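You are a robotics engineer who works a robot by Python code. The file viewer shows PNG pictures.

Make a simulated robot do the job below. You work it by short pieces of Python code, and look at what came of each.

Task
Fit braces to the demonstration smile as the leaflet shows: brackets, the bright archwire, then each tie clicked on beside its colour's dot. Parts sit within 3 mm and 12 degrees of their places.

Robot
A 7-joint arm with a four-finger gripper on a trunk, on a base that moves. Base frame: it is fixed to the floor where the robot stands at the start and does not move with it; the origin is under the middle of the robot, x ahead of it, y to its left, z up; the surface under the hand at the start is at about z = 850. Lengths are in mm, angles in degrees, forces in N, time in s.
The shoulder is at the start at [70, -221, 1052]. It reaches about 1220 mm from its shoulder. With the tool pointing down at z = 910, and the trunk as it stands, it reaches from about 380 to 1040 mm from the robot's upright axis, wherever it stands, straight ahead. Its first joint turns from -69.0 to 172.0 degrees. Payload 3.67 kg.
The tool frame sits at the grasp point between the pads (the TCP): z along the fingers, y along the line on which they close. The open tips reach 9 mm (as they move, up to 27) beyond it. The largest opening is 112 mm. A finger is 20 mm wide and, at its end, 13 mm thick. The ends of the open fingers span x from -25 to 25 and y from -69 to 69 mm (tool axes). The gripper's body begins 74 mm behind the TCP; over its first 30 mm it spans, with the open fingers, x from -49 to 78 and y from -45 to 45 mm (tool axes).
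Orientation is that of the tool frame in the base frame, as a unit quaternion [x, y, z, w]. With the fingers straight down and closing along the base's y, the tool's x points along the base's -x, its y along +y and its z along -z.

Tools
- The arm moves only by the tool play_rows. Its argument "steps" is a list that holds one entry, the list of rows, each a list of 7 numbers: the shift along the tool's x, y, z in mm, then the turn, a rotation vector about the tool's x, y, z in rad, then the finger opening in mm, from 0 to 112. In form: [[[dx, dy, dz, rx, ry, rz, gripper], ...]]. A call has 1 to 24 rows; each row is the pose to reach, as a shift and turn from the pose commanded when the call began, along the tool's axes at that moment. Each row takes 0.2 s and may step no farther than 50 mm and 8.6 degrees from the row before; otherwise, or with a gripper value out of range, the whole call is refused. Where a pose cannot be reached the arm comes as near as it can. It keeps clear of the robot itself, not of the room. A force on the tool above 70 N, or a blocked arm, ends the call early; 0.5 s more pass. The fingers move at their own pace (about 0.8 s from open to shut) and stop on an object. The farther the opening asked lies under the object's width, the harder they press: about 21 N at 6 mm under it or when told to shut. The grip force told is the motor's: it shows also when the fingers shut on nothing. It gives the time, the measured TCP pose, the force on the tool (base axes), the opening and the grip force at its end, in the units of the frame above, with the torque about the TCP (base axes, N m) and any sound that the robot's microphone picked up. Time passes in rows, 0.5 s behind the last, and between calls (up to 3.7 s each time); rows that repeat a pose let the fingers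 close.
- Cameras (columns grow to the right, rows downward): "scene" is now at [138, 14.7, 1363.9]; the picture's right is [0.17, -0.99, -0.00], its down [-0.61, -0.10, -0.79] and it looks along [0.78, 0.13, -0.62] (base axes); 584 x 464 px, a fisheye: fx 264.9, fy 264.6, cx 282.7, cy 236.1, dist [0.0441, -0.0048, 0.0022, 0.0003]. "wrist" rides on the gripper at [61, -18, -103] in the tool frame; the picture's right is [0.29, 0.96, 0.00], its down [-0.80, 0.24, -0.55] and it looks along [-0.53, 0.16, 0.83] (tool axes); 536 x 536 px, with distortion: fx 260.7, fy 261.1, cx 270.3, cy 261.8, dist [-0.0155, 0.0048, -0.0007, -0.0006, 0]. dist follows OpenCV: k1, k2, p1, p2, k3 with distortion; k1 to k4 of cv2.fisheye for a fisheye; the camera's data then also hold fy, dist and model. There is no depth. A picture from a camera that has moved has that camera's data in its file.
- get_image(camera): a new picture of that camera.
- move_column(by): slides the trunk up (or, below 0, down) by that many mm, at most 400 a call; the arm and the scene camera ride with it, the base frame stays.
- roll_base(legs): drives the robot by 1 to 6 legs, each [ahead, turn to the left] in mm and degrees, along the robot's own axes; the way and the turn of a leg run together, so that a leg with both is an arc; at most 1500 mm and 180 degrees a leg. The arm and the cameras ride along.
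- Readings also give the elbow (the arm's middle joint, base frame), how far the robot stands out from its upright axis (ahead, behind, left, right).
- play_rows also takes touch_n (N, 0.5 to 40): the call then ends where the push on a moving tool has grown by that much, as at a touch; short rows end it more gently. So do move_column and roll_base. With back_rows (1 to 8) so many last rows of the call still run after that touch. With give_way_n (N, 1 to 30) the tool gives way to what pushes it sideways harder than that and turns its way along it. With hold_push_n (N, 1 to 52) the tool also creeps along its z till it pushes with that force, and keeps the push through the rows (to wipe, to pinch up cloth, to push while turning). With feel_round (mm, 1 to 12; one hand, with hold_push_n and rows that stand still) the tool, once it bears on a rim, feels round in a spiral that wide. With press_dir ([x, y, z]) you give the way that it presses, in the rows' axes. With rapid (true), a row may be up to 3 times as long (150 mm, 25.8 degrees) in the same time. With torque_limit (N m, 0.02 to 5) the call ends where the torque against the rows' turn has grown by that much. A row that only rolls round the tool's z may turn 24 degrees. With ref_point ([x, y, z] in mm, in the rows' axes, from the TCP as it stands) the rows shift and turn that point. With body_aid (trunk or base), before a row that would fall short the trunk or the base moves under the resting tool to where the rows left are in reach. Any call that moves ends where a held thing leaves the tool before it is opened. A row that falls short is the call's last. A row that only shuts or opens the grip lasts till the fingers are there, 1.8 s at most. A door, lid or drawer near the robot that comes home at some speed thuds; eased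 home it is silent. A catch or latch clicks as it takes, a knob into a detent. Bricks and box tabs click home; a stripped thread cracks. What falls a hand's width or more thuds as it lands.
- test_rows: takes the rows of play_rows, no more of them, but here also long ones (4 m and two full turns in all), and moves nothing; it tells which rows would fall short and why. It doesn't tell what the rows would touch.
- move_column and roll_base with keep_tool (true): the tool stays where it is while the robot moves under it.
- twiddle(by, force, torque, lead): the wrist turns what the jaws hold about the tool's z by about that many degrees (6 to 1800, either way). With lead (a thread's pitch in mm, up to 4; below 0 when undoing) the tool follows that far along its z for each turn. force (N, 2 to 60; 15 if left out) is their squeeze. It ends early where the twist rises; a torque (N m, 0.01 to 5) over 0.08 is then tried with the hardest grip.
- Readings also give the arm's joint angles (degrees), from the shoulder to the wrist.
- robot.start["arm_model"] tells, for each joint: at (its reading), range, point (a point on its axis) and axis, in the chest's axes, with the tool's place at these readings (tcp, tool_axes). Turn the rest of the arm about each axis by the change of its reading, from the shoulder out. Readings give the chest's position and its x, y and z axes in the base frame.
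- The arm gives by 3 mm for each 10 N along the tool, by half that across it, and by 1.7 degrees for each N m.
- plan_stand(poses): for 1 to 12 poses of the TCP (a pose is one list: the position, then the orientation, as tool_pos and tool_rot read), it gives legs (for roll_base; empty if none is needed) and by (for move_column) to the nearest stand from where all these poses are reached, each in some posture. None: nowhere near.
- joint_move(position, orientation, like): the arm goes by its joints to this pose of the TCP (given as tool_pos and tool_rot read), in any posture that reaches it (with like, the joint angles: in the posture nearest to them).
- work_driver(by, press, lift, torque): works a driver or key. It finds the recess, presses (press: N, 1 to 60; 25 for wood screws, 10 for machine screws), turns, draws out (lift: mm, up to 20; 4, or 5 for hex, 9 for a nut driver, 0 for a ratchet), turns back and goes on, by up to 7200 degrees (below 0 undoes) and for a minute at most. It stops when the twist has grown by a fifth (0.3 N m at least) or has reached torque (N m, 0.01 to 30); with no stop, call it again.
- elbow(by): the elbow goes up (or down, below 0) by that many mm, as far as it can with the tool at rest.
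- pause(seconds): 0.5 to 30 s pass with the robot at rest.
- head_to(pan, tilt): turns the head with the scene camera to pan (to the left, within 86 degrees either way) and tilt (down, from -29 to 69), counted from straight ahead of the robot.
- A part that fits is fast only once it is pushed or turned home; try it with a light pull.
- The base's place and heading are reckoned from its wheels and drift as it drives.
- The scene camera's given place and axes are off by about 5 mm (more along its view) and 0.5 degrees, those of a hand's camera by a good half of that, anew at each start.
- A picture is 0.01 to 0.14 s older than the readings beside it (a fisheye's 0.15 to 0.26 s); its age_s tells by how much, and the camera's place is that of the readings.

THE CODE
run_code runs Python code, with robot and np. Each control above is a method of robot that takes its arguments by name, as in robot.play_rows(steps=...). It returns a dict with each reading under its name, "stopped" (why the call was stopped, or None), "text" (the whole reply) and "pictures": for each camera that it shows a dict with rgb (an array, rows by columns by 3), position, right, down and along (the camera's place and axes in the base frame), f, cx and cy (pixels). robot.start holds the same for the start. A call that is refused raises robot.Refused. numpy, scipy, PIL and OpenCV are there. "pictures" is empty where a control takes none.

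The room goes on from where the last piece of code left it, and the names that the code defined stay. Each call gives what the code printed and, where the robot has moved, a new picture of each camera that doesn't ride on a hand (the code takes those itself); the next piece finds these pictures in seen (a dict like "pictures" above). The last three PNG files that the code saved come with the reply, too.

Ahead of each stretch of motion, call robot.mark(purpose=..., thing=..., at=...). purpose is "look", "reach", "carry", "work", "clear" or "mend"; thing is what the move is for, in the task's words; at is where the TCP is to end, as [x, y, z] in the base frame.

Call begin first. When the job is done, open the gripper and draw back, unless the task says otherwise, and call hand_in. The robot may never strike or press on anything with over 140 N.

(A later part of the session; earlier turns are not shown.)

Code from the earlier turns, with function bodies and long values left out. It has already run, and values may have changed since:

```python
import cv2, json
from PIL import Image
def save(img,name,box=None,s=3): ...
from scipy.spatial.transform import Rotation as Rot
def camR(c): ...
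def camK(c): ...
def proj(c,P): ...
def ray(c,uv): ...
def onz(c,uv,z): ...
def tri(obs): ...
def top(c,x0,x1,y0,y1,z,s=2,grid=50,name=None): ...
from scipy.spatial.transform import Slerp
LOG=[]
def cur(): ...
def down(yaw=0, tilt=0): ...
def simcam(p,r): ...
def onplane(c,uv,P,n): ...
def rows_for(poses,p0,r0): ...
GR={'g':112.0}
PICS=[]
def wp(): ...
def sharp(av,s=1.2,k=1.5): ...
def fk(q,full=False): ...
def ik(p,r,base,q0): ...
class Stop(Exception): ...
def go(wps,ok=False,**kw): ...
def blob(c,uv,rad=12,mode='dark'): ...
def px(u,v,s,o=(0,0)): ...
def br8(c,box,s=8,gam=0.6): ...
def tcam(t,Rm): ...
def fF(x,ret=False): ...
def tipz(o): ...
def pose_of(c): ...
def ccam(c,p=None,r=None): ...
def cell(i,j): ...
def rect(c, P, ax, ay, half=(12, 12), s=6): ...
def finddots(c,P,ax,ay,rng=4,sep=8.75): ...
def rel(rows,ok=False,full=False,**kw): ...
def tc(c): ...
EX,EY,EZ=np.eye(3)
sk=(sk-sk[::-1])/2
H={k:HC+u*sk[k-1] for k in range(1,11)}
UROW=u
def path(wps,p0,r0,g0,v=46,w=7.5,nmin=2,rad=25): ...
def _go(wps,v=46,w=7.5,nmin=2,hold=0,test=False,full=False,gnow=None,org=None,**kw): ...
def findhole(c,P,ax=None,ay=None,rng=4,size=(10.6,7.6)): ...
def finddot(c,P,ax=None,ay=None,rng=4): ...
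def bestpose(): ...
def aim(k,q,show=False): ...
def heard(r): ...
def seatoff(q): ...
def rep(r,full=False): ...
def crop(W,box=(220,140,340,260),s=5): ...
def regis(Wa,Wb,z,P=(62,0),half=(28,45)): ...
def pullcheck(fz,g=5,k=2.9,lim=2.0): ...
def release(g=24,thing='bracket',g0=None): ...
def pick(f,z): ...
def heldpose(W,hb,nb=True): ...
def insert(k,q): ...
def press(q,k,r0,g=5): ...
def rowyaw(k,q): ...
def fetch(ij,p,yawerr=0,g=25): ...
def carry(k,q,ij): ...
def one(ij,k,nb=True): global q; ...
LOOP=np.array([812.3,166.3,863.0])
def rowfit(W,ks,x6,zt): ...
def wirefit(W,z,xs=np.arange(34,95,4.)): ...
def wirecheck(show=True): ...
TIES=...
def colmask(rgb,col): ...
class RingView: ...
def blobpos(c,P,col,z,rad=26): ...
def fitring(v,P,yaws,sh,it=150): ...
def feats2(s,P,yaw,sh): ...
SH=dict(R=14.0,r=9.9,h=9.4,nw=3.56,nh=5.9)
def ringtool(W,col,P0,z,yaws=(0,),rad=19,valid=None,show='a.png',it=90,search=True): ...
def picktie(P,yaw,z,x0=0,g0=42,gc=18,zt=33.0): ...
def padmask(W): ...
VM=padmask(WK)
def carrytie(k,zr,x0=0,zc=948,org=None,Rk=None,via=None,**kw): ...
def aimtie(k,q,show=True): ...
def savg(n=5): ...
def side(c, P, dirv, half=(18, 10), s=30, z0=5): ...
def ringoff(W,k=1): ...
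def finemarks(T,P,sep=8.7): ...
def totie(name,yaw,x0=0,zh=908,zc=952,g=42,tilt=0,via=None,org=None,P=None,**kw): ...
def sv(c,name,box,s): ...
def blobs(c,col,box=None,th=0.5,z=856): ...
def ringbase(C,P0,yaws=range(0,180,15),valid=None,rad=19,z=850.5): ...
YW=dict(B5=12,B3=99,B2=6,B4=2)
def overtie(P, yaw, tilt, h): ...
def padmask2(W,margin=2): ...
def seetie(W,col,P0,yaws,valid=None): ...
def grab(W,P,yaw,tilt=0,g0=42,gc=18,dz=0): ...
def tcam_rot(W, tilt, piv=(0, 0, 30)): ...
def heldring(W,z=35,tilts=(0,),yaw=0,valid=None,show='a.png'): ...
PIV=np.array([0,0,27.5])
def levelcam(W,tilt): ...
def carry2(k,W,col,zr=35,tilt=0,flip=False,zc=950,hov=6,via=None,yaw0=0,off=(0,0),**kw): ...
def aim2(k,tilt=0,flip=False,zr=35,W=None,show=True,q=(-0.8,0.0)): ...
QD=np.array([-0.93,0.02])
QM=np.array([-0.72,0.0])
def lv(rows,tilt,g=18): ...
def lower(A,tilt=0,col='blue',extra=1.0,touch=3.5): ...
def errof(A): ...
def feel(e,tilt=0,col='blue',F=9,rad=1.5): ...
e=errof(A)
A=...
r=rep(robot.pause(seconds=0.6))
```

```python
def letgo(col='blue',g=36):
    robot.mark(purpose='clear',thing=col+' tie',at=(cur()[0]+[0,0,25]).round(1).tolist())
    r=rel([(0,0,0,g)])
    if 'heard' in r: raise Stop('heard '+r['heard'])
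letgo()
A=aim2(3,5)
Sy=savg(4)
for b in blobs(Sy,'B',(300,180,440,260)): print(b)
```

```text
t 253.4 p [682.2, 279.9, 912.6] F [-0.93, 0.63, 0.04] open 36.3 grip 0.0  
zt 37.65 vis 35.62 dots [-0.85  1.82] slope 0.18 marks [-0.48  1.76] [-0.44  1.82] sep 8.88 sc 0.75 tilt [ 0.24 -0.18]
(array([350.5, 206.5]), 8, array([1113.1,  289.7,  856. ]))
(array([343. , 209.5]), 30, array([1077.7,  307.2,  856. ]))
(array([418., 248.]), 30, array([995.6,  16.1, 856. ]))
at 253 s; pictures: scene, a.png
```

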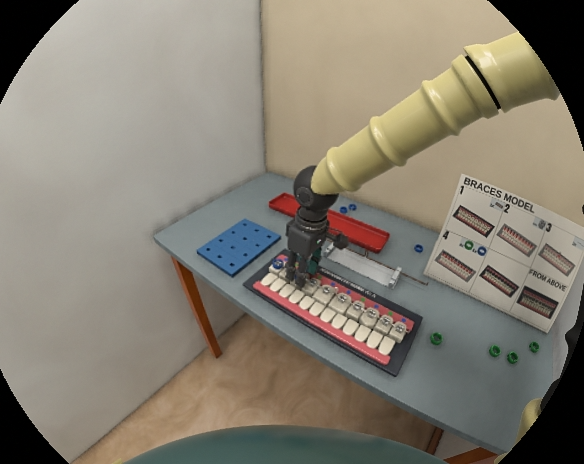

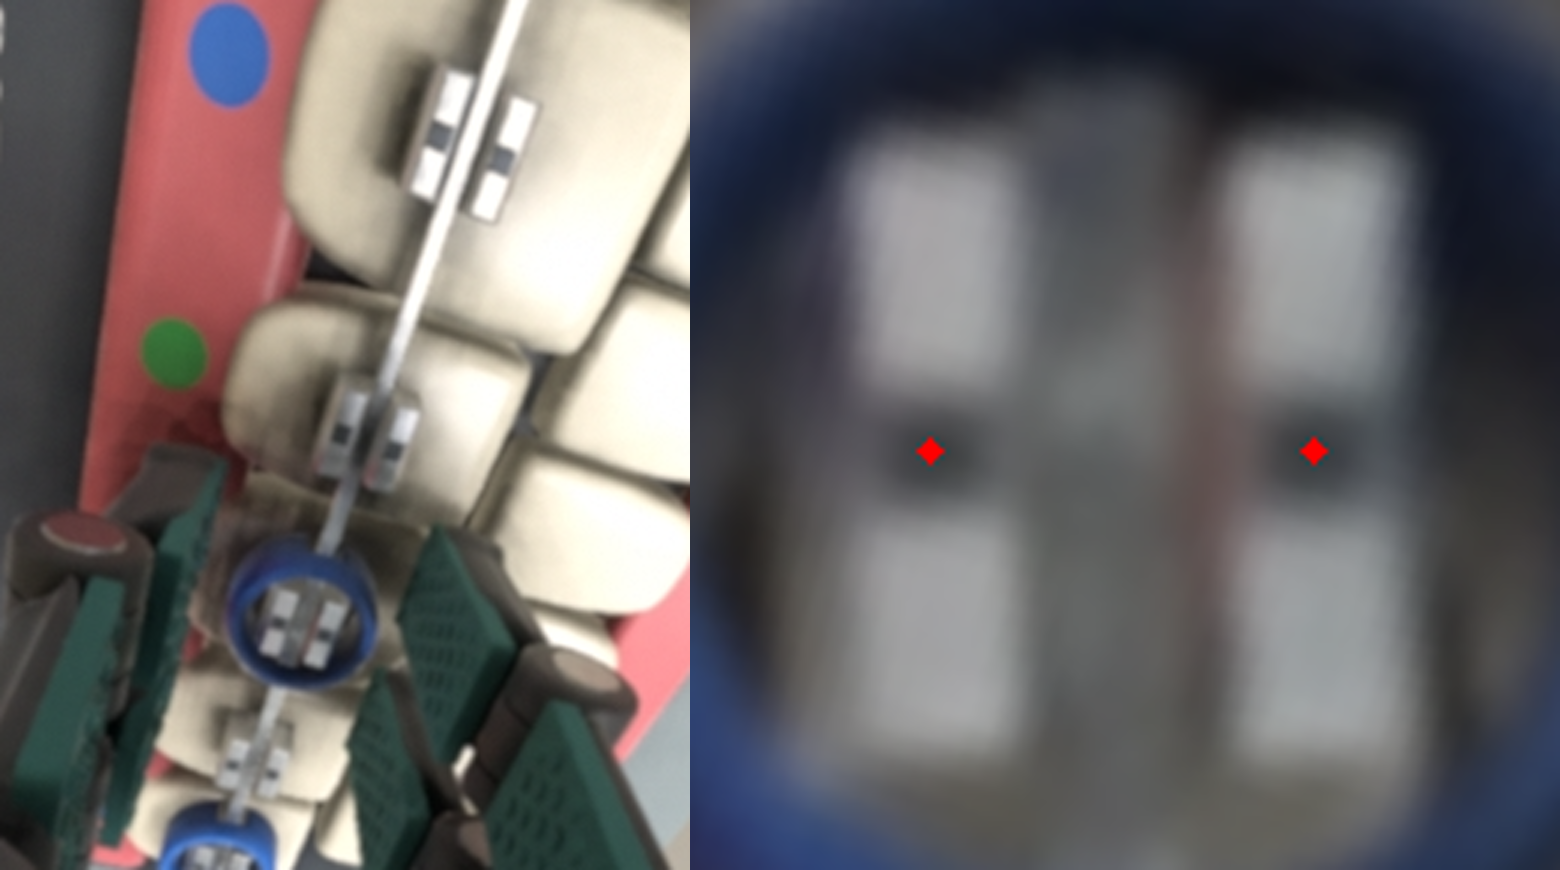

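```python
TIES.update(B3=(1070.7,304.5),B4=(1106,281)); YW['B4']=8
def totie(name,x0=0,zh=909,zc=952,g=42,tilt=0,via=None,yaw=None,back=0,**kw):
    p,r=bestpose(); yaw=YW[name] if yaw is None else yaw
    pg,Rk=overtie(TIES[name],yaw,tilt,0); pg=pg-x0*down(yaw).apply([1,0,0]); tg=pg+[-back,0,0]; tg[2]=zh
    robot.mark(purpose='reach',thing=('blue' if name[0]=='B' else 'green')+' tie',at=pg.round(1).tolist())
    d=tg-p; d[2]=0; u=d/np.linalg.norm(d)
    b=p+u*20; b[2]=zc; c=tg-u*min(35,np.linalg.norm(d)*0.3); c[2]=zc-6
    sl=Slerp([0,1],Rot.concatenate([r,Rk]))
    wps=[(p+[0,0,24],r,GR['g']),(b,sl(0.06),g)]+(via or [])+[(c,Rk,g),(tg,Rk,g)]
    r_=go(wps,org=(p,r),**kw)
    if r_ and heard(r_): raise Stop(heard(r_))
    if r_: print(r_['elbow'],r_['joint angles'])
    return r_
r=totie('B3',x0=16,zh=912)
W=wp(); save(W['rgb'],'a.png',None,2)
for b in blobs(ccam(W),'B'): print(b)
```

```text
t 257.1 p [1067.1, 319.8, 910.6] F [0.3, -0.3, -0.3] open 42.1 grip 0.0  
[756.5, -32.9, 1252.5] [115.6, 7.6, 42.0, 57.3, -42.7, -72.4, -47.4]
(array([233.5, 117.5]), 1158, array([1106. ,  281.7,  856. ]))
(array([274. , 183.5]), 809, array([1070.5,  304.6,  856. ]))
at 257 s; pictures: scene, a.png
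```

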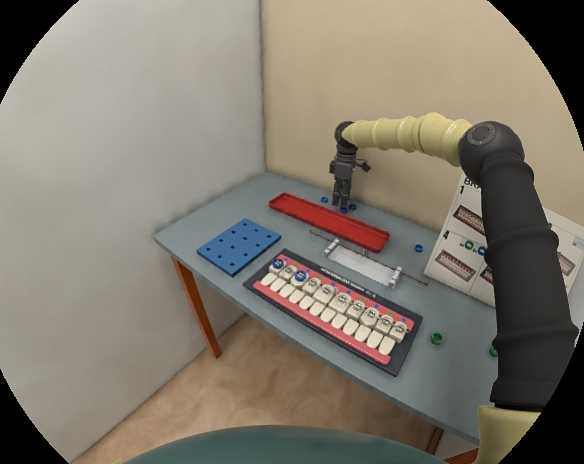

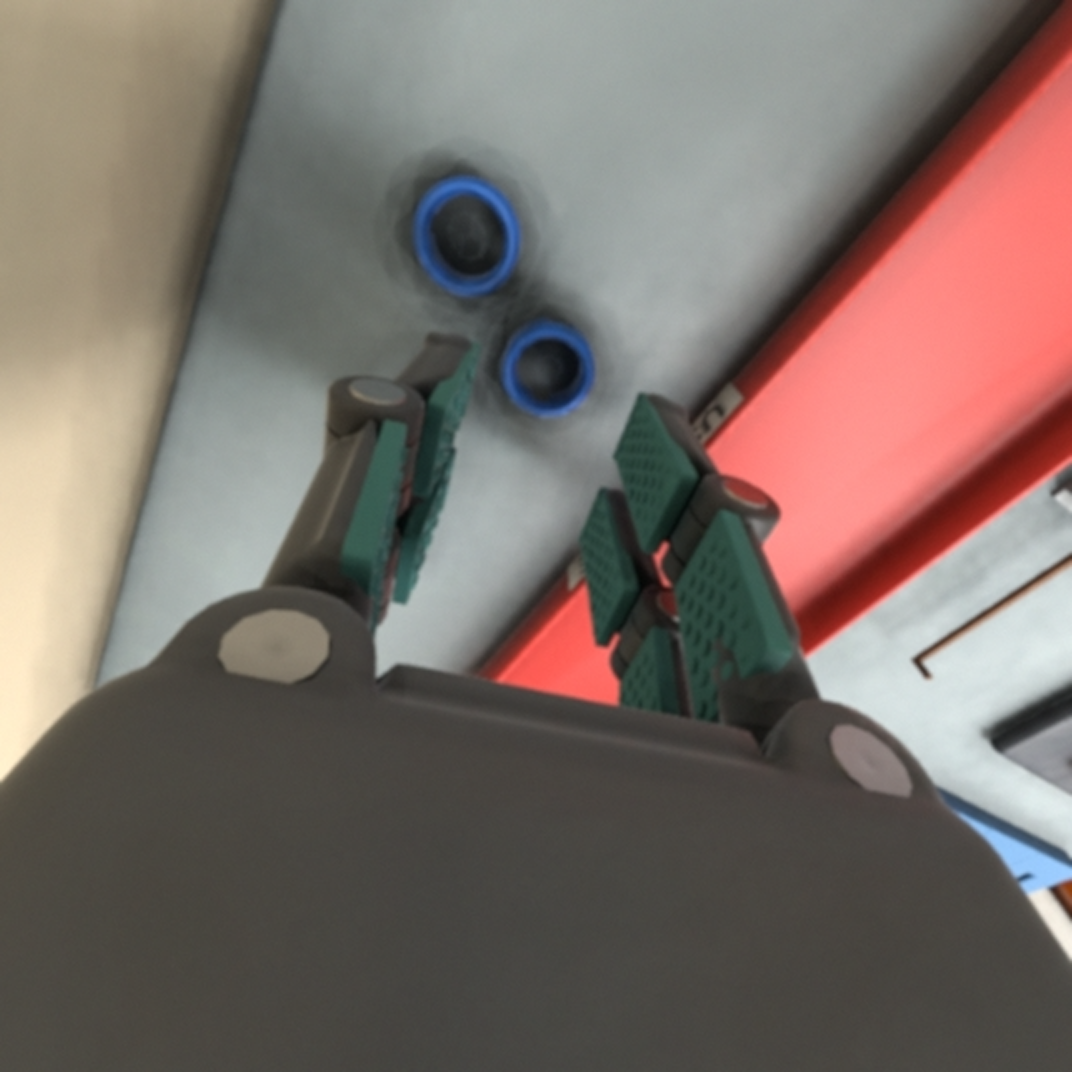

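```python
P,y_=seetie(W,'B',TIES['B3'],[99],padmask2(W))
P4,y4=seetie(W,'B',TIES['B4'],[8],padmask2(W))
p,r=pose_of(W); Rk=down(99.1)
print('neighbour in tool',Rk.inv().apply(P4-P)+[15.5,0,0])
def grab(W,P,yaw,tilt=0,x0=0,g0=42,gc=18,dz=0):
    p,r=pose_of(W); pg,Rk=overtie(P,yaw,tilt,dz); pg=pg-x0*down(yaw).apply([1,0,0]); d=r.inv().apply(pg-p); a=(r.inv()*Rk).as_rotvec()
    print('shift',d,'turn',np.degrees(a))
    rel([(d[0]*0.8,d[1]*0.8,d[2]*0.45,*(a*0.7),g0-2),(d[0],d[1],d[2]*0.85,*a,g0-4),(*d,*a,g0-6),(*d,*a,gc),(*d,*a,gc)])
    return wp()
assert np.linalg.norm(P[:2]-TIES['B3'])<3 and (Rk.inv().apply(P4-P)[0]+15.5)>42
Wg=grab(W,P,99.1,x0=15.5,gc=20)
save(Wg['rgb'],'a.png',(200,130,360,330),5)
```

```text
ring [1070.29  305.18  849.5 ] yaw 98.6 cost [84.3 82.1 81.7 82.3 85.6 83.7]
ring [1105.66  282.24  849.5 ] yaw 4.9 cost [96.8 96.8 96.9 97.1 98.1 97.5]
neighbour in tool [ 43.74 -31.3    0.  ]
shift [-0.44 -0.33 26.95] turn [-0.14  0.04 -0.31]
t 258.8 p [1067.7, 320.3, 883.4] F [-0.02, -0.08, -0.12] open 28.2 grip 20.9
at 259 s; pictures: scene, b.png, a.png
```

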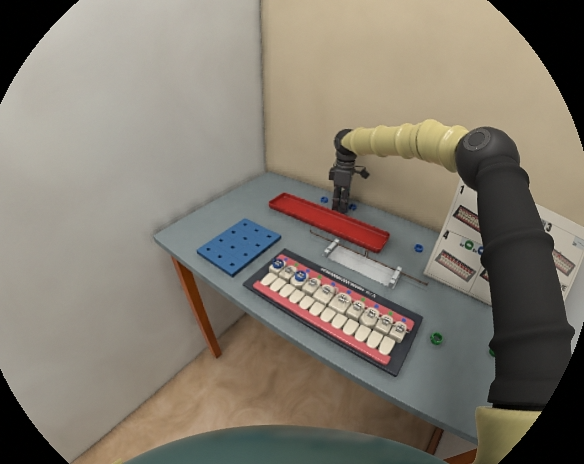

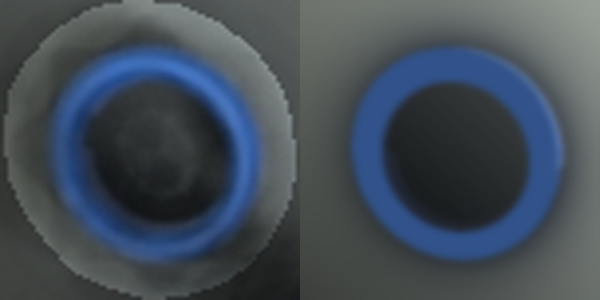

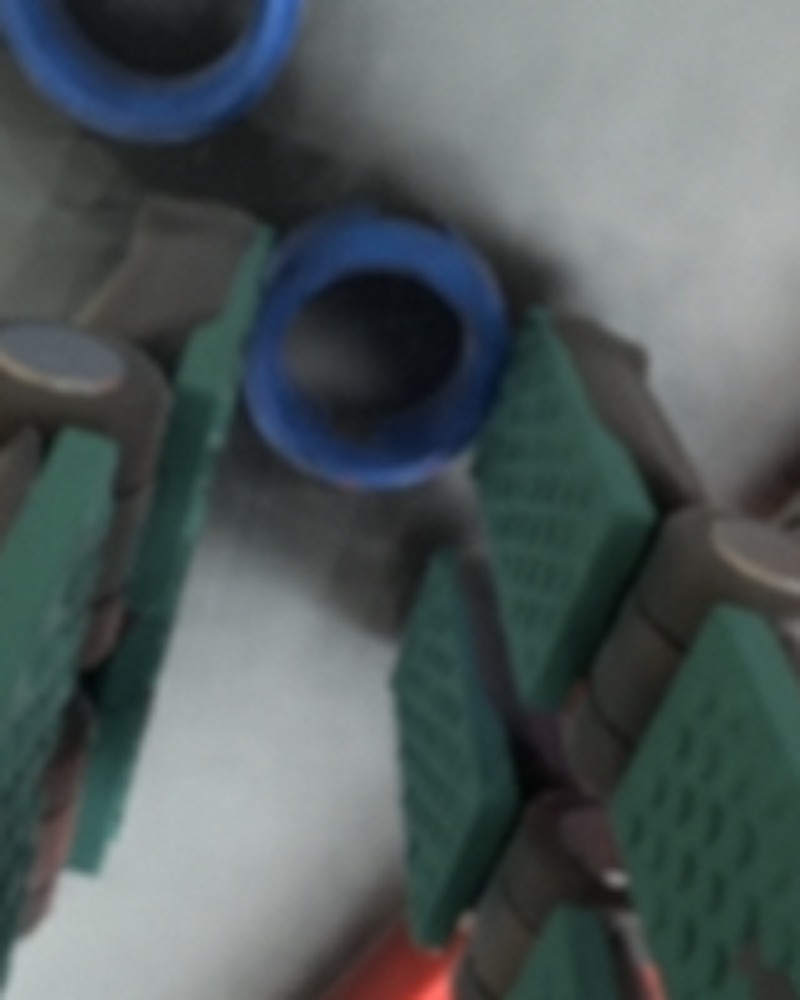

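```python
def heldring(W,z=35,tilts=(0,),yaw=0,x0=0,valid=None,show='b.png'):
    out=[];ims=[]
    for t in tilts:
        T=tcam_rot(W,t,(x0,0,30)); v=RingView(T,[x0,0,z],19,ss=3,blur=0.9,up=(0,0,-1),valid=VM if valid is None else valid)
        P,y_,c_=fitring(v,[x0,0,z],[yaw],SH,90); out.append((c_,t,P,y_)); print(t,P,round(y_,1),round(c_,1)); ims.append(v.show(P,y_,SH,300))
    if show: Image.fromarray(np.hstack(ims)).save(show)
    return out
o=heldring(Wg,34.5,(-4,0,4),x0=15.5,valid=padmask2(Wg,1))
X0=o[1][2][0]+0.26; print('X0',X0,LOOP)
def aim2(k,tilt=0,flip=False,zr=35,W=None,show=True,js=(1,2)):
    W=wp() if W is None else W; T=levelcam(W,tilt); p,r=pose_of(W)
    RL=r*Rot.from_euler('y',tilt,degrees=True); o=p+r.apply(PIV)-RL.apply(PIV)
    zt=z0=o[2]-875.3; h0=RL.inv().apply(H[k]-o); cz=T['position'][2]
    s=-1 if flip else 1; Y=-33.2*s
    L1,L2=[(sk[k-1]-sk[k-1+j*s])*s for j in js]
    d1=finddot(T,[h0[0]+L1,h0[1]+Y,zt+3.8],rng=6); d2=finddot(T,[d1['P'][0]+L2-L1,d1['P'][1],zt+3.8])
    dd=np.linalg.norm(d1['P']-d2['P']); zv=cz+(zt+3.8-cz)*abs(L2-L1)/dd-3.8+1.2
    if abs(zv-zt)<3: zt=0.5*zt+0.5*zv
    d1=finddot(T,[*d1['P'][:2],zt+3.2]); d2=finddot(T,[*d2['P'][:2],zt+3.2])
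    sl=(d2['P'][1]-d1['P'][1])/(L2-L1)
    hx=np.mean([d1['P'][0]-L1+0.2,d2['P'][0]-L2+0.1])+sl*Y; hy=d1['P'][1]-sl*L1-Y
    m=finddots(T,[hx,hy,zt-12],EX,EY,2); mf=finemarks(T,[hx,hy,zt-12])
    print('zt %.2f vis %.2f'%(z0,zv),'pose',h0[:2].round(1),'dots',np.round([hx,hy],2),(d1['n'],d2['n']),'slope %.2f'%np.degrees(sl),'marks',m['P'][:2],mf.round(2),'sep %.2f sc %.2f'%(m['sep'],m['score']),'tilt',np.degrees(RL.inv().apply([0,0,-1])[:2]).round(2))
    if show:
        a=cv2.resize(W['rgb'][20:310,170:400],None,fx=3,fy=3,interpolation=cv2.INTER_CUBIC)
        b=cv2.resize(m['im'],(435,435),interpolation=cv2.INTER_CUBIC); Image.fromarray(np.hstack([a,np.vstack([b,b*0])])).save('a.png')
    return dict(dots=np.array([hx,hy]),marks=m['P'][:2],fine=mf,zt=zt,slope=np.degrees(sl),dz=zt-2-zr,sc=m['score'],sep=m['sep'])
assert abs(X0-15.5)<2.5
r=carry2(5,Wg,'blue',off=tuple((UROW*(X0+4))[:2])); print(r['elbow'])
A=aim2(5,js=(1,0))
```

```text
-4 [14.49 -0.29 34.5 ] -1.5 111.8
0 [14.72 -0.29 34.5 ] -2.5 114.0
4 [14.97 -0.31 34.5 ] -2.4 123.2
X0 14.979458259366535 [812.3 166.3 863. ]
t 262.1 p [672.9, 227.8, 932.1] F [1.1, 0.5, -0.3] open 28.2 grip 20.1  
[604.8, -126.0, 1467.9]
zt 56.39 vis 55.88 pose [19.4 -0.5] dots [18.73  0.69] (36, 32) slope 0.81 marks [17.17  0.75] [17.18  1.19] sep 8.29 sc 0.26 tilt [-0.06 -0.13]
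at 262 s; pictures: scene, b.png, a.png
```

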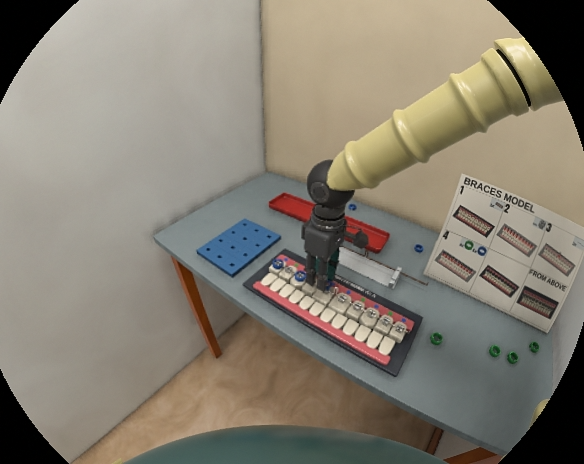

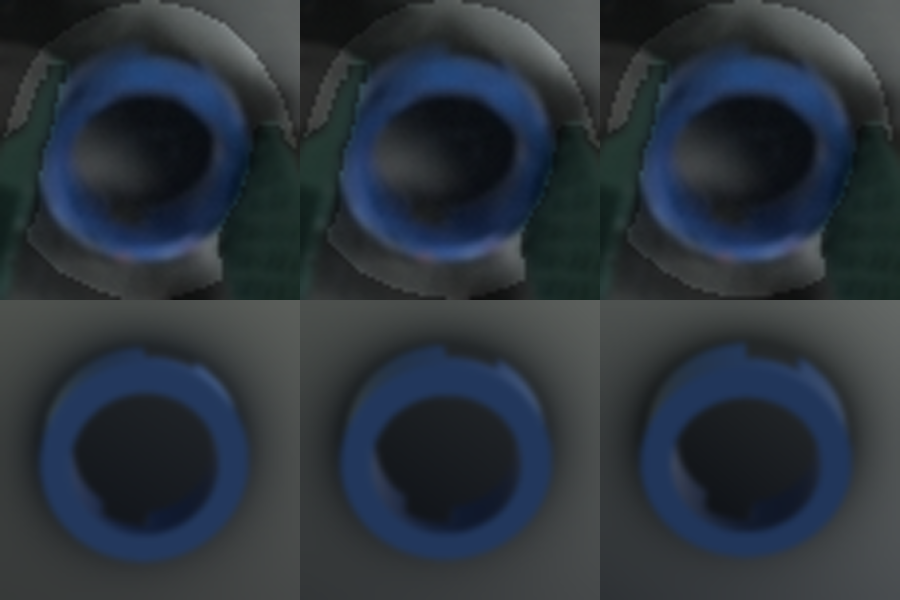

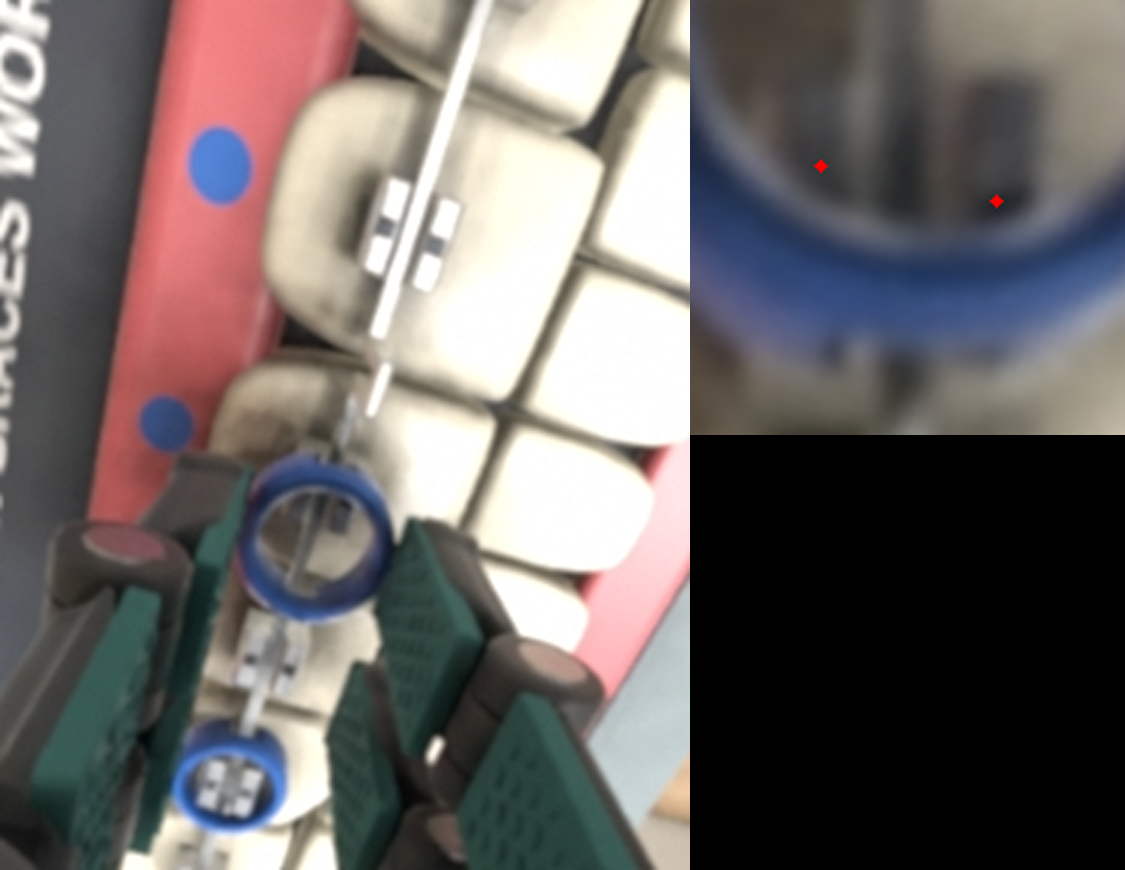

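```python
def lower(A,tilt=0,col='blue',extra=1.0,touch=3.5,q=(0,0),turn=0):
    e=A['dots']-QD-q; dz=A['dz']; top_=max(dz-11.5,0.5)
    robot.mark(purpose='carry',thing=col+' tie',at=(cur()[0]+cur()[1].apply([e[0],e[1],dz])).round(1).tolist())
    zs=list(np.linspace(top_,dz+extra,5)); Q=Rot.from_euler('y',tilt,degrees=True); a=Q.apply([0,0,np.radians(turn)])
    rows=[(*Q.apply([e[0]*0.7,e[1]*0.7,top_*0.4]),*(a*0.7),GR['g'])]+[(*Q.apply([e[0],e[1],z]),*a,GR['g']) for z in zs]
    return rel(rows,touch_n=touch,ref_point=[float(q[0]),float(q[1]),30.0])
q=np.array([X0,-0.2])
r=lower(A,q=q,turn=1.5)
A=aim2(5,js=(1,0))
```

```text
t 263.3 p [674.6, 223.7, 922.5] F [0.6, -1.0, 0.3] open 28.2 grip 20.3 STOP stopped in row 4: the force on the tool changed  {'heard': 'pop'}
zt 47.40 vis 47.99 pose [15.   0.3] dots [14.84  0.72] (36, 26) slope -0.59 marks [15.28  0.59] [15.27  0.69] sep 8.75 sc 0.78 tilt [-0.09 -0.29]
at 263 s; pictures: scene, a.png
```

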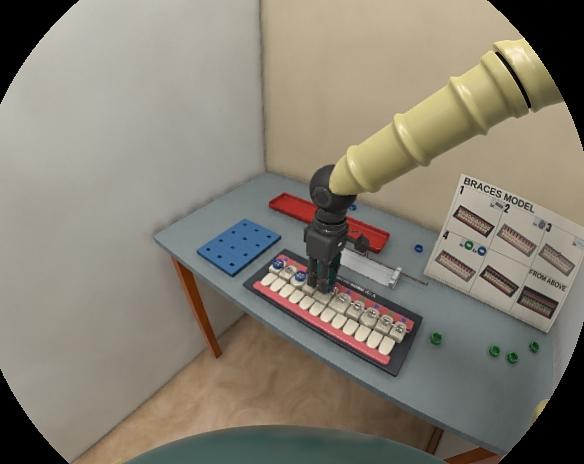

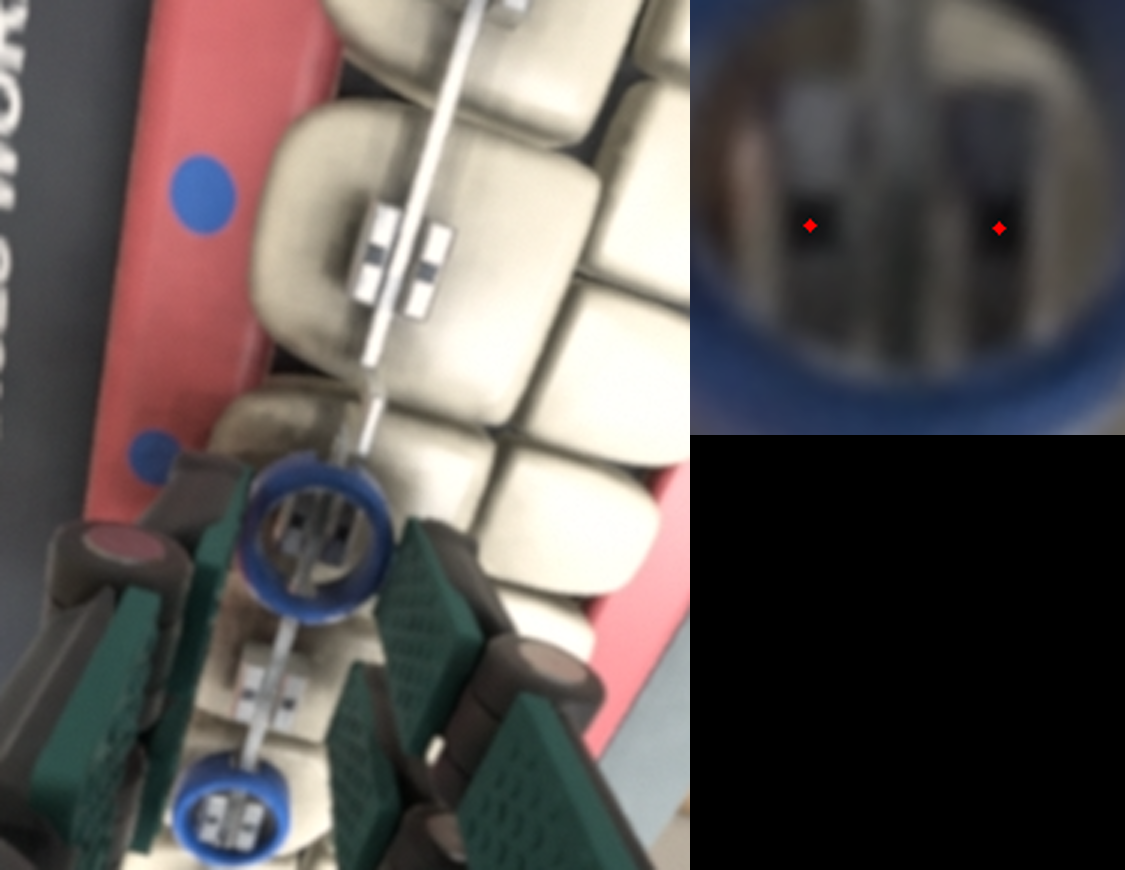

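```python
def errof(A,q=(0,0)):
    e=A['dots']-QD
    if A['sc']>0.35 and 8.3<A['sep']<9.3: e=0.3*e+0.7*(0.5*(A['marks']+A['fine'])-QM)
    return e-q
def slide(A,tilt=0,q=(0,0),col='blue',purpose='carry',touch=2.0,extra=1.2):
    e=errof(A,q); dz=A['dz']; t=dz-10; print('e',e,'dz',dz)
    robot.mark(purpose=purpose,thing=col+' tie',at=(cur()[0]+cur()[1].apply([e[0],e[1],dz])).round(1).tolist())
    zs=[t-0.9,t-0.4,t+0.2,t+0.8,t+1.5,t+2.6,t+4.5,t+6.7,t+8.3,t+9.2,t+9.9,t+10.6,t+10+extra]
    return rel(lv([(e[0],e[1],z) for z in zs],tilt,GR['g']),touch_n=touch)
r=slide(A,q=q,purpose='mend')
A=aim2(5,js=(1,0)); print(errof(A,q))
```

```text
e [0.94 0.86] dz 10.693113659017882
t 266.2 p [672.7, 221.7, 914.1] F [1.2, -1.8, -1.1] open 28.2 grip 20.1 STOP stopped in row 12: the force on the tool changed {'heard': 'snap'}
zt 38.91 vis 38.37 pose [13.6 -1. ] dots [13.61 -0.22] (36, 24) slope -0.53 marks [14.24  0.71] [14.23  0.33] sep 9.38 sc 0.61 tilt [-0.14 -0.23]
[-0.44 -0.04]
at 266 s; pictures: scene, a.png
```

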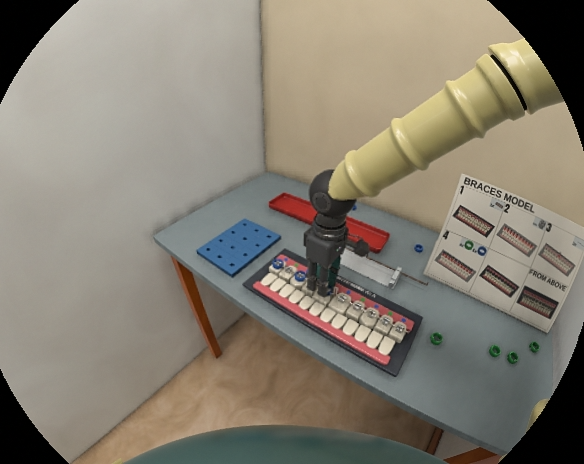

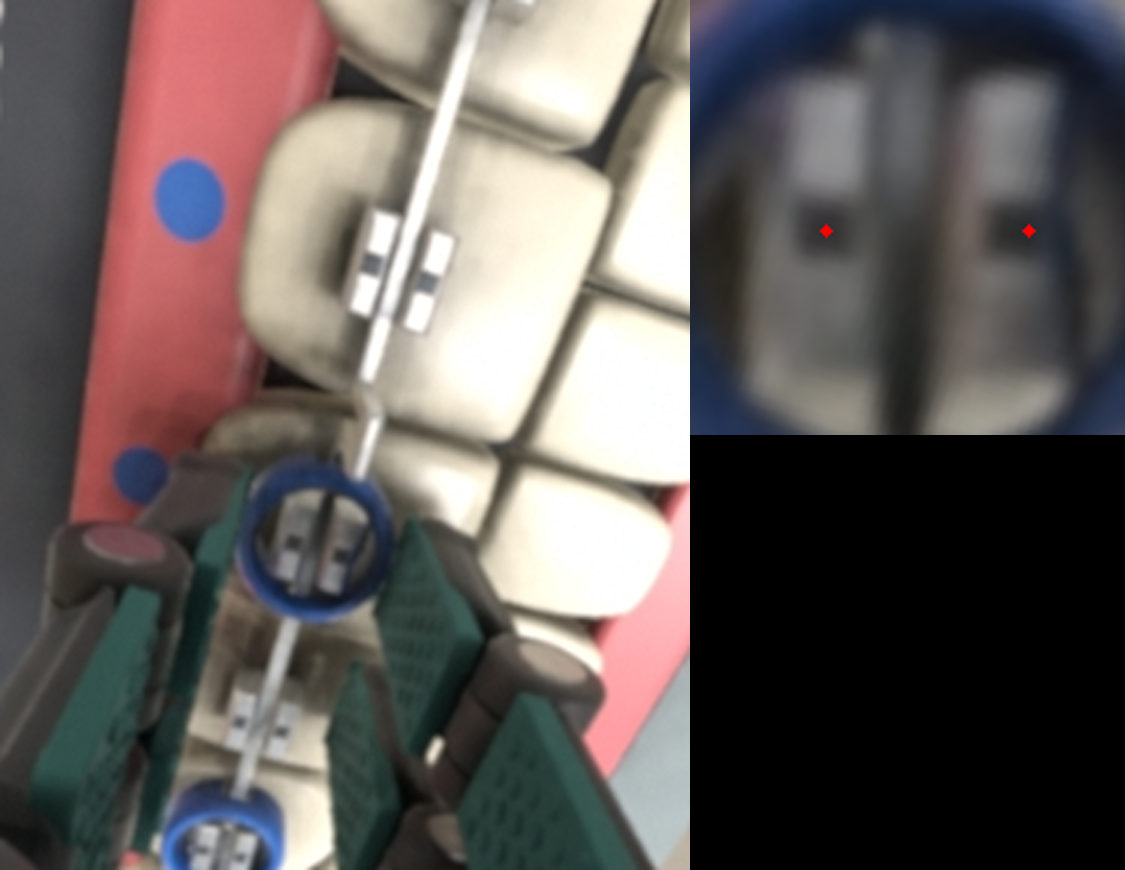

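```python
r=rep(robot.pause(seconds=0.6)); print(cur()[1].inv().apply(r['mean force']),r['ft_torque'])
def wavg(n=4):
    cs=[wp() for i in range(n)]; c=dict(cs[0]); c['rgb']=np.mean([x['rgb'].astype(float) for x in cs],0).astype(np.float32); return c
Wa=wavg(); T=tc(Wa)
ims=[rect(T,[14.2,0,26.6],EX,EY,(20,20),12),rect(tc(PICS[136]),[-0.7,0,21.8],EX,EY,(20,20),12)]
ims=[255*(np.clip(i,0,255)/255)**0.6 for i in ims]
Image.fromarray(np.hstack(ims).astype(np.uint8)).save('a.png')
o=heldring(Wa,34.5,(0,),x0=15,valid=padmask2(Wa,1))
```

```text
t 266.8 p [672.8, 221.7, 914.1] F [1.35, -2.34, -2.08] open 28.2 grip 20.3  
[ 2.09 -1.71  2.08] [-0.02, -0.07, 0.01]
0 [15.35 -0.25 34.5 ] -6.0 361.4
at 267 s; pictures: scene, a.png, b.png
```

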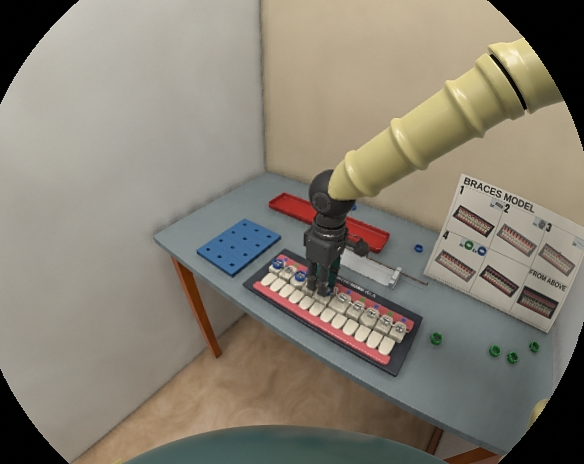

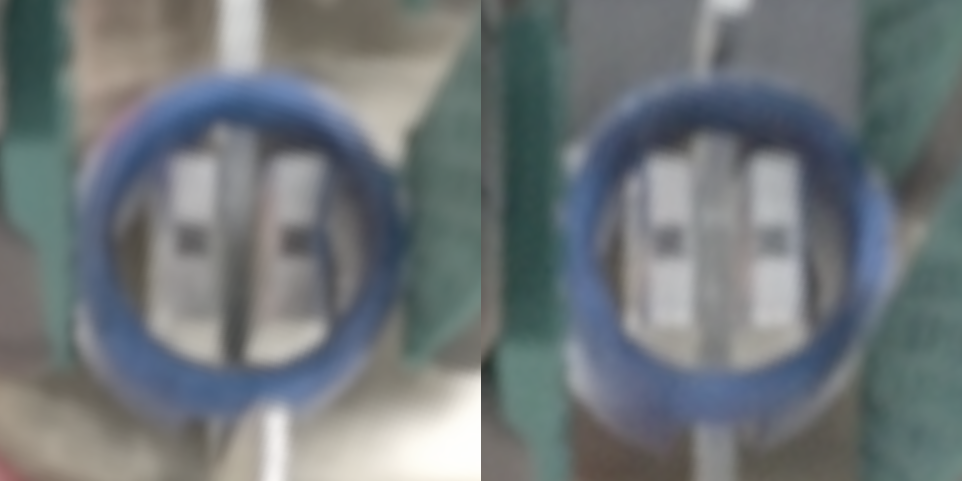

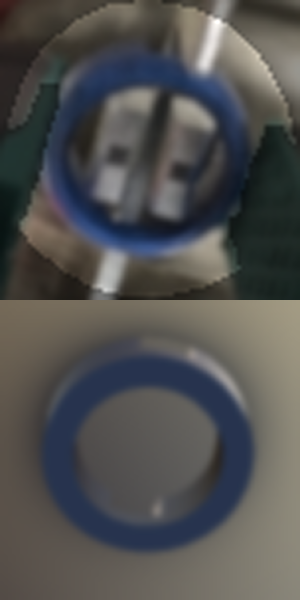

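```python
robot.mark(purpose='work',thing='blue tie',at=(cur()[0]-[0,0,2]).round(1).tolist())
r=rel([(0.3,-0.25,1.0,20),(0.3,-0.25,2.2,20),(0.3,-0.25,3.4,20),(0.3,-0.25,3.6,20),(0.3,-0.25,3.6,20)])
A=aim2(5,js=(1,0)); print(errof(A,q))
```

```text
t 267.9 p [672.6, 221.7, 914.1] F [3.8, -2.2, 9.4] open 27.5 grip 20.6  
zt 38.73 vis 38.45 pose [13.1 -0.8] dots [13.62 -0.16] (36, 24) slope -0.85 marks [14.24  0.65] [14.23  0.3 ] sep 9.38 sc 0.62 tilt [-0.11  0.08]
[-0.43  0.02]
at 268 s; pictures: scene, a.png
```

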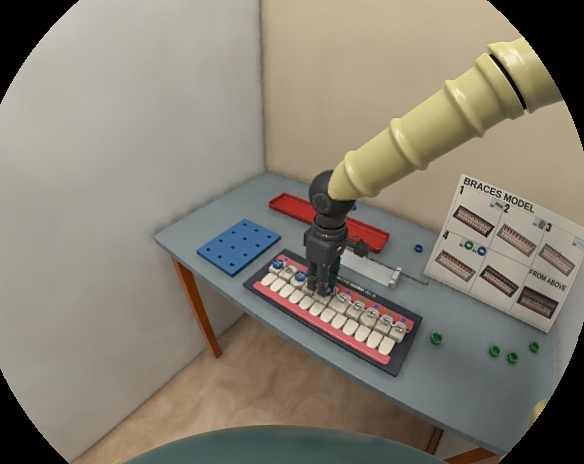

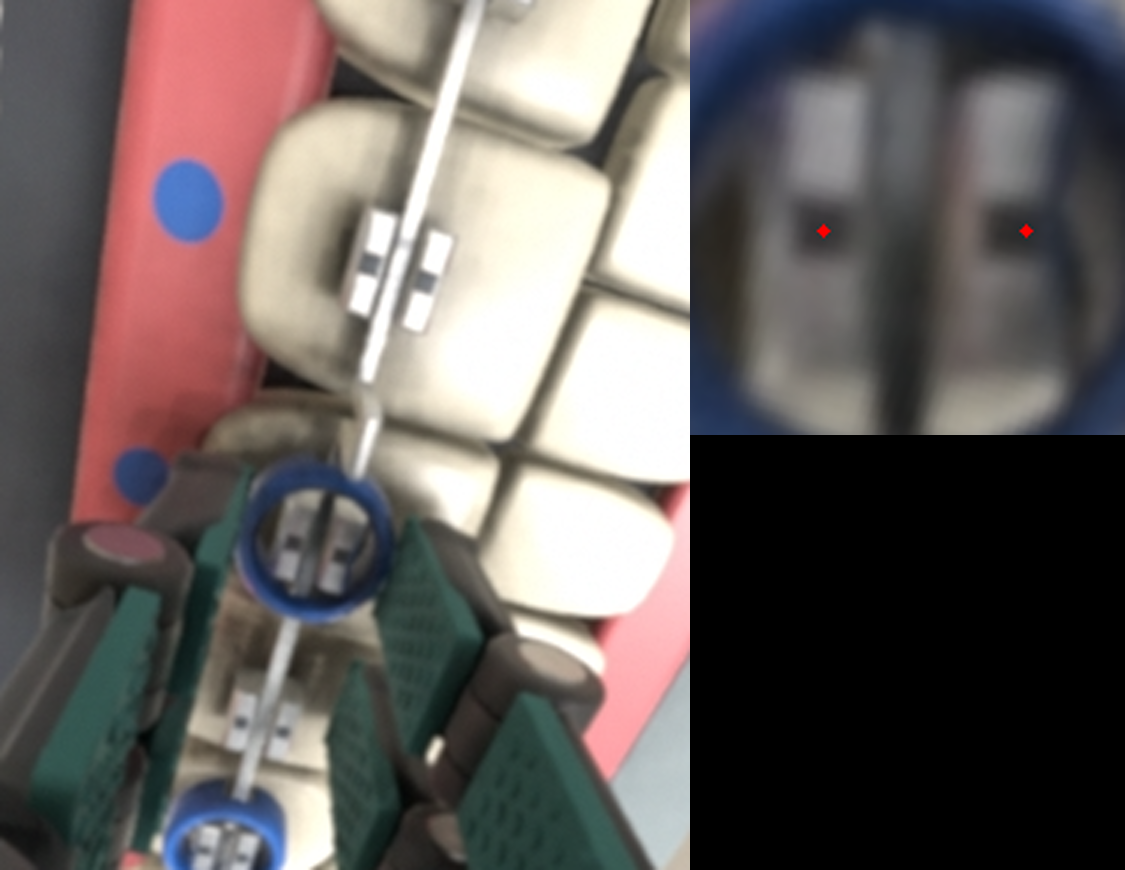

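```python
for L in LOG:
    if 21<L['clock']<33 or 39<L['clock']<72 or 79<L['clock']<107: print(L['clock'],L['tool_pos'],L.get('mean force',L['contact_force']),L['opening'],L.get('heard',''),(L['stopped'] or '')[:18])
```

```text
21.7 [646.8, 35.5, 914.4] [0.2, -0.6, 0.1] 14.1  
23.5 [646.4, 36.4, 906.8] [0.7, -2.1, 0.5] 14.1  stopped in row 6: 
24.3 [646.3, 36.2, 906.6] [1.4, -5.0, 13.7] 14.1  
25.2 [647.8, 37.3, 908.4] [-0.66, -3.27, -0.64] 14.1  
26.3 [647.3, 36.6, 905.8] [-0.8, -7.3, 28.1] 14.1 snap 
27.2 [646.9, 37.5, 906.2] [-0.11, -2.42, 0.24] 14.1 pop 
29.3 [646.3, 36.6, 905.3] [1.24, -4.89, 18.85] 14.1 snap 
30.4 [646.4, 36.5, 905.3] [-1.07, 0.87, 0.43] 14.1  
31.1 [646.4, 36.5, 905.4] [-1.14, 1.44, -3.13] 14.1  
31.8 [646.8, 35.4, 907.0] [0.0, -0.6, 0.0] 23.5  
39.5 [652.2, 66.6, 915.9] [0.7, 0.4, 0.0] 14.1  
40.1 [650.5, 71.7, 915.9] [0.7, 0.2, 0.1] 14.1  
41.2 [651.5, 71.0, 906.5] [1.2, -1.9, 0.9] 14.1  
42.2 [652.1, 69.0, 906.3] [1.2, -4.92, 20.95] 14.1 snap 
43.3 [652.2, 68.9, 906.4] [-0.27, -0.76, 3.19] 14.1  
44.1 [652.2, 68.9, 906.4] [-0.35, 0.83, 0.29] 14.1  
44.8 [650.6, 70.8, 907.2] [-0.02, -0.88, 0.39] 14.1 pop 
46.9 [650.4, 69.5, 905.7] [3.4, -2.22, 18.37] 14.1 snap 
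48.0 [650.4, 69.5, 905.8] [2.39, 2.16, 0.12] 14.1  
48.7 [650.2, 69.1, 905.8] [0.02, 1.45, 0.63] 14.1 pop 
50.8 [650.3, 69.5, 905.7] [-0.33, -2.11, 23.33] 14.1 snap 
51.7 [650.3, 69.5, 905.7] [-0.18, -2.83, 31.48] 14.1  
52.8 [650.3, 69.5, 905.8] [-0.57, -0.2, 5.1] 14.1  
53.7 [650.3, 69.5, 905.8] [1.13, -2.23, 0.01] 14.1  
54.4 [650.3, 70.0, 905.9] [-1.31, -2.77, -0.24] 14.1 pop 
55.7 [650.4, 69.6, 906.9] [-1.0, 0.4, 0.0] 14.1  
57.5 [652.1, 70.6, 905.0] [-2.8, -0.9, 1.1] 14.1  stopped in row 7: 
58.0 [652.1, 70.6, 905.0] [-2.33, -0.48, 0.31] 14.1  
60.3 [651.6, 70.7, 905.0] [-0.31, -2.88, 2.98] 14.1  
61.4 [651.6, 70.7, 904.9] [0.82, -5.92, 28.72] 14.1  
62.5 [651.6, 70.8, 905.0] [0.73, -2.2, 1.57] 14.1  
64.5 [650.4, 69.1, 906.9] [-0.2, 0.2, -0.1] 14.1  
66.6 [651.0, 69.8, 905.9] [-0.81, -0.26, 18.02] 14.1 snap 
67.7 [651.1, 69.7, 905.9] [-0.74, 1.1, 3.37] 14.1  
69.5 [651.1, 69.7, 905.9] [-1.4, 1.5, 0.6] 14.1  
70.5 [651.1, 69.7, 905.9] [-0.9, 0.8, -0.1] 14.1  stopped in row 3: 
71.2 [651.5, 69.4, 906.3] [-0.4, 0.1, 0.7] 23.7  
79.7 [656.9, 109.5, 916.6] [0.2, -0.3, -0.3] 14.1  
80.2 [655.4, 107.1, 916.7] [-0.7, 0.4, 1.1] 14.1  
81.6 [657.0, 106.7, 911.9] [-1.7, 1.1, -1.5] 14.1  stopped in row 4: 
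82.1 [657.0, 107.5, 914.6] [0.2, 0.1, -0.1] 14.1  
83.3 [655.9, 107.2, 906.8] [0.5, 1.4, 0.4] 14.1  
84.4 [655.5, 106.7, 904.7] [-0.21, -1.85, 23.93] 14.1  
86.5 [655.6, 106.9, 904.7] [-2.74, -3.48, 20.73] 14.1  
88.6 [655.7, 106.9, 904.7] [-1.28, -6.3, 23.07] 14.1  
89.5 [655.7, 106.9, 904.7] [-0.66, -2.51, 31.55] 14.1  
90.6 [655.7, 106.9, 904.7] [-1.13, -0.25, 11.08] 14.1  
92.0 [656.0, 106.4, 905.0] [-0.18, -0.17, 1.87] 18.4  
93.4 [655.7, 107.6, 907.3] [0.56, -1.77, 1.94] 14.1  
94.3 [655.7, 107.6, 907.2] [-0.13, -0.62, 12.0] 14.1  
95.2 [655.6, 107.6, 907.2] [-0.22, -1.59, 18.2] 14.1  
96.3 [655.7, 107.5, 907.5] [-0.3, -0.65, 3.86] 19.6  
97.5 [655.8, 107.3, 907.5] [0.1, 0.2, 1.2] 19.6  stopped in row 3: 
98.8 [654.9, 106.0, 910.0] [-0.02, -0.24, -0.24] 14.1  
99.7 [656.4, 106.0, 908.4] [0.44, -0.46, 7.28] 14.1 snap 
100.6 [656.4, 106.0, 908.5] [1.36, -2.25, 0.64] 14.1  
102.9 [656.2, 107.3, 911.7] [0.3, -0.3, 0.9] 14.1 pop 
104.5 [656.5, 106.3, 907.4] [1.4, -3.22, 14.84] 14.1 snap 
105.3 [653.8, 107.5, 906.2] [0.7, 0.0, -1.0] 24.4
at 268 s; pictures: none, as the robot has not moved
```

```python
robot.mark(purpose='clear',thing='blue tie',at=(cur()[0]+[0,0,8]).round(1).tolist())
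r=rel([(0.2,-0.3,-2.0,20),(0.2,-0.3,-2.0,37)])
Wa=wavg(); sv(Wa,'a.png',(170,0,400,330),3)
def survey(W,ks,tilt=0,flip=False,dots=None,ref=None):
    T=levelcam(W,tilt); p,r=pose_of(W); RL=r*Rot.from_euler('y',tilt,degrees=True); o=p+r.apply(PIV)-RL.apply(PIV)
    out={}
    for k in ks:
        h=RL.inv().apply(H[k]-o); s=-1 if flip else 1
        m=finddots(T,h-[0,0,12],EX,EY,3); mf=finemarks(T,m['P']); d=None
        if dots is None or k in dots:
            try: d=finddot(T,[mf[0],mf[1]-33.2*s,h[2]+3.2]); 
            except Exception: pass
        out[k]=(mf,d)
        print(k,'marks',mf.round(2),'sep %.2f ang %.1f sc %.2f'%(m['sep'],m['ang'],m['score']),'- nominal',(mf-h[:2]).round(2),('- dot',(mf-d['P'][:2]-[0,33.2*s]).round(2),d['n']) if d else '')
    return out
survey(Wa,[3,4,5,6],dots=[5,6]); print('before the pop')
idx=[i for i,c in enumerate(PICS) if abs(c['tp'][1]-281)<4 and c['tp'][0]<700 and i>139]
for i in idx[1:]: print(i); survey(PICS[i],[3,4,5],tilt=5,dots=[4,5])
```

```text
t 268.6 p [672.3, 222.1, 912.3] F [0.7, -0.3, 0.3] open 37.2 grip 0.1  
3 marks [-61.83   0.53] sep 8.88 ang -0.8 sc 0.42 - nominal [ 0.4  -0.68] 
4 marks [-25.77  -0.07] sep 8.50 ang -0.8 sc 0.54 - nominal [ 0.06 -0.43] 
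5 marks [13.68 -0.47] sep 9.00 ang -1.6 sc 0.56 - nominal [0.39 0.07] 
6 marks [57.54 -1.61] sep 8.25 ang -0.9 sc 0.69 - nominal [-0.13 -0.05] ('- dot', array([ 0.69, -0.01]), 36)
before the pop
142
3 marks [-1.27  0.96] sep 9.00 ang 0.8 sc 0.73 - nominal [-0.32 -0.18] 
4 marks [34.73  1.25] sep 8.38 ang 1.7 sc 0.56 - nominal [-0.73  0.19] ('- dot', array([0.12, 0.37]), 36)
5 marks [74.15  1.02] sep 8.25 ang -0.0 sc 0.62 - nominal [-0.44  0.06] ('- dot', array([-0.07,  0.04]), 36)
143
3 marks [-0.82  0.39] sep 9.00 ang 0.8 sc 0.65 - nominal [-0.53 -0.14] 
4 marks [35.15  0.65] sep 8.12 ang -0.0 sc 0.52 - nominal [-0.97  0.18] ('- dot', array([0.13, 0.28]), 36)
5 marks [74.47  0.5 ] sep 8.00 ang 0.9 sc 0.65 - nominal [-0.78  0.08] ('- dot', array([-0.17,  0.02]), 36)
144
3 marks [-1.05  1.97] sep 9.00 ang 0.8 sc 0.75 - nominal [-0.68  1.02] 
4 marks [35.06  2.38] sep 8.63 ang 1.7 sc 0.48 - nominal [-0.98  1.46] ('- dot', array([0.02, 0.54]), 36)
5 marks [74.74  2.3 ] sep 8.13 ang -0.9 sc 0.67 - nominal [-0.43  1.42] ('- dot', array([-0.15,  0.31]), 36)
145
3 marks [-1.06  1.97] sep 8.88 ang 0.8 sc 0.75 - nominal [-0.69  1.02] 
4 marks [35.05  2.38] sep 8.63 ang 1.7 sc 0.46 - nominal [-0.99  1.46] ('- dot', array([0.  , 0.52]), 36)
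5 marks [74.74  2.26] sep 8.13 ang -0.9 sc 0.62 - nominal [-0.43  1.38] ('- dot', array([-0.15,  0.27]), 36)
at 269 s; pictures: scene, a.png
```

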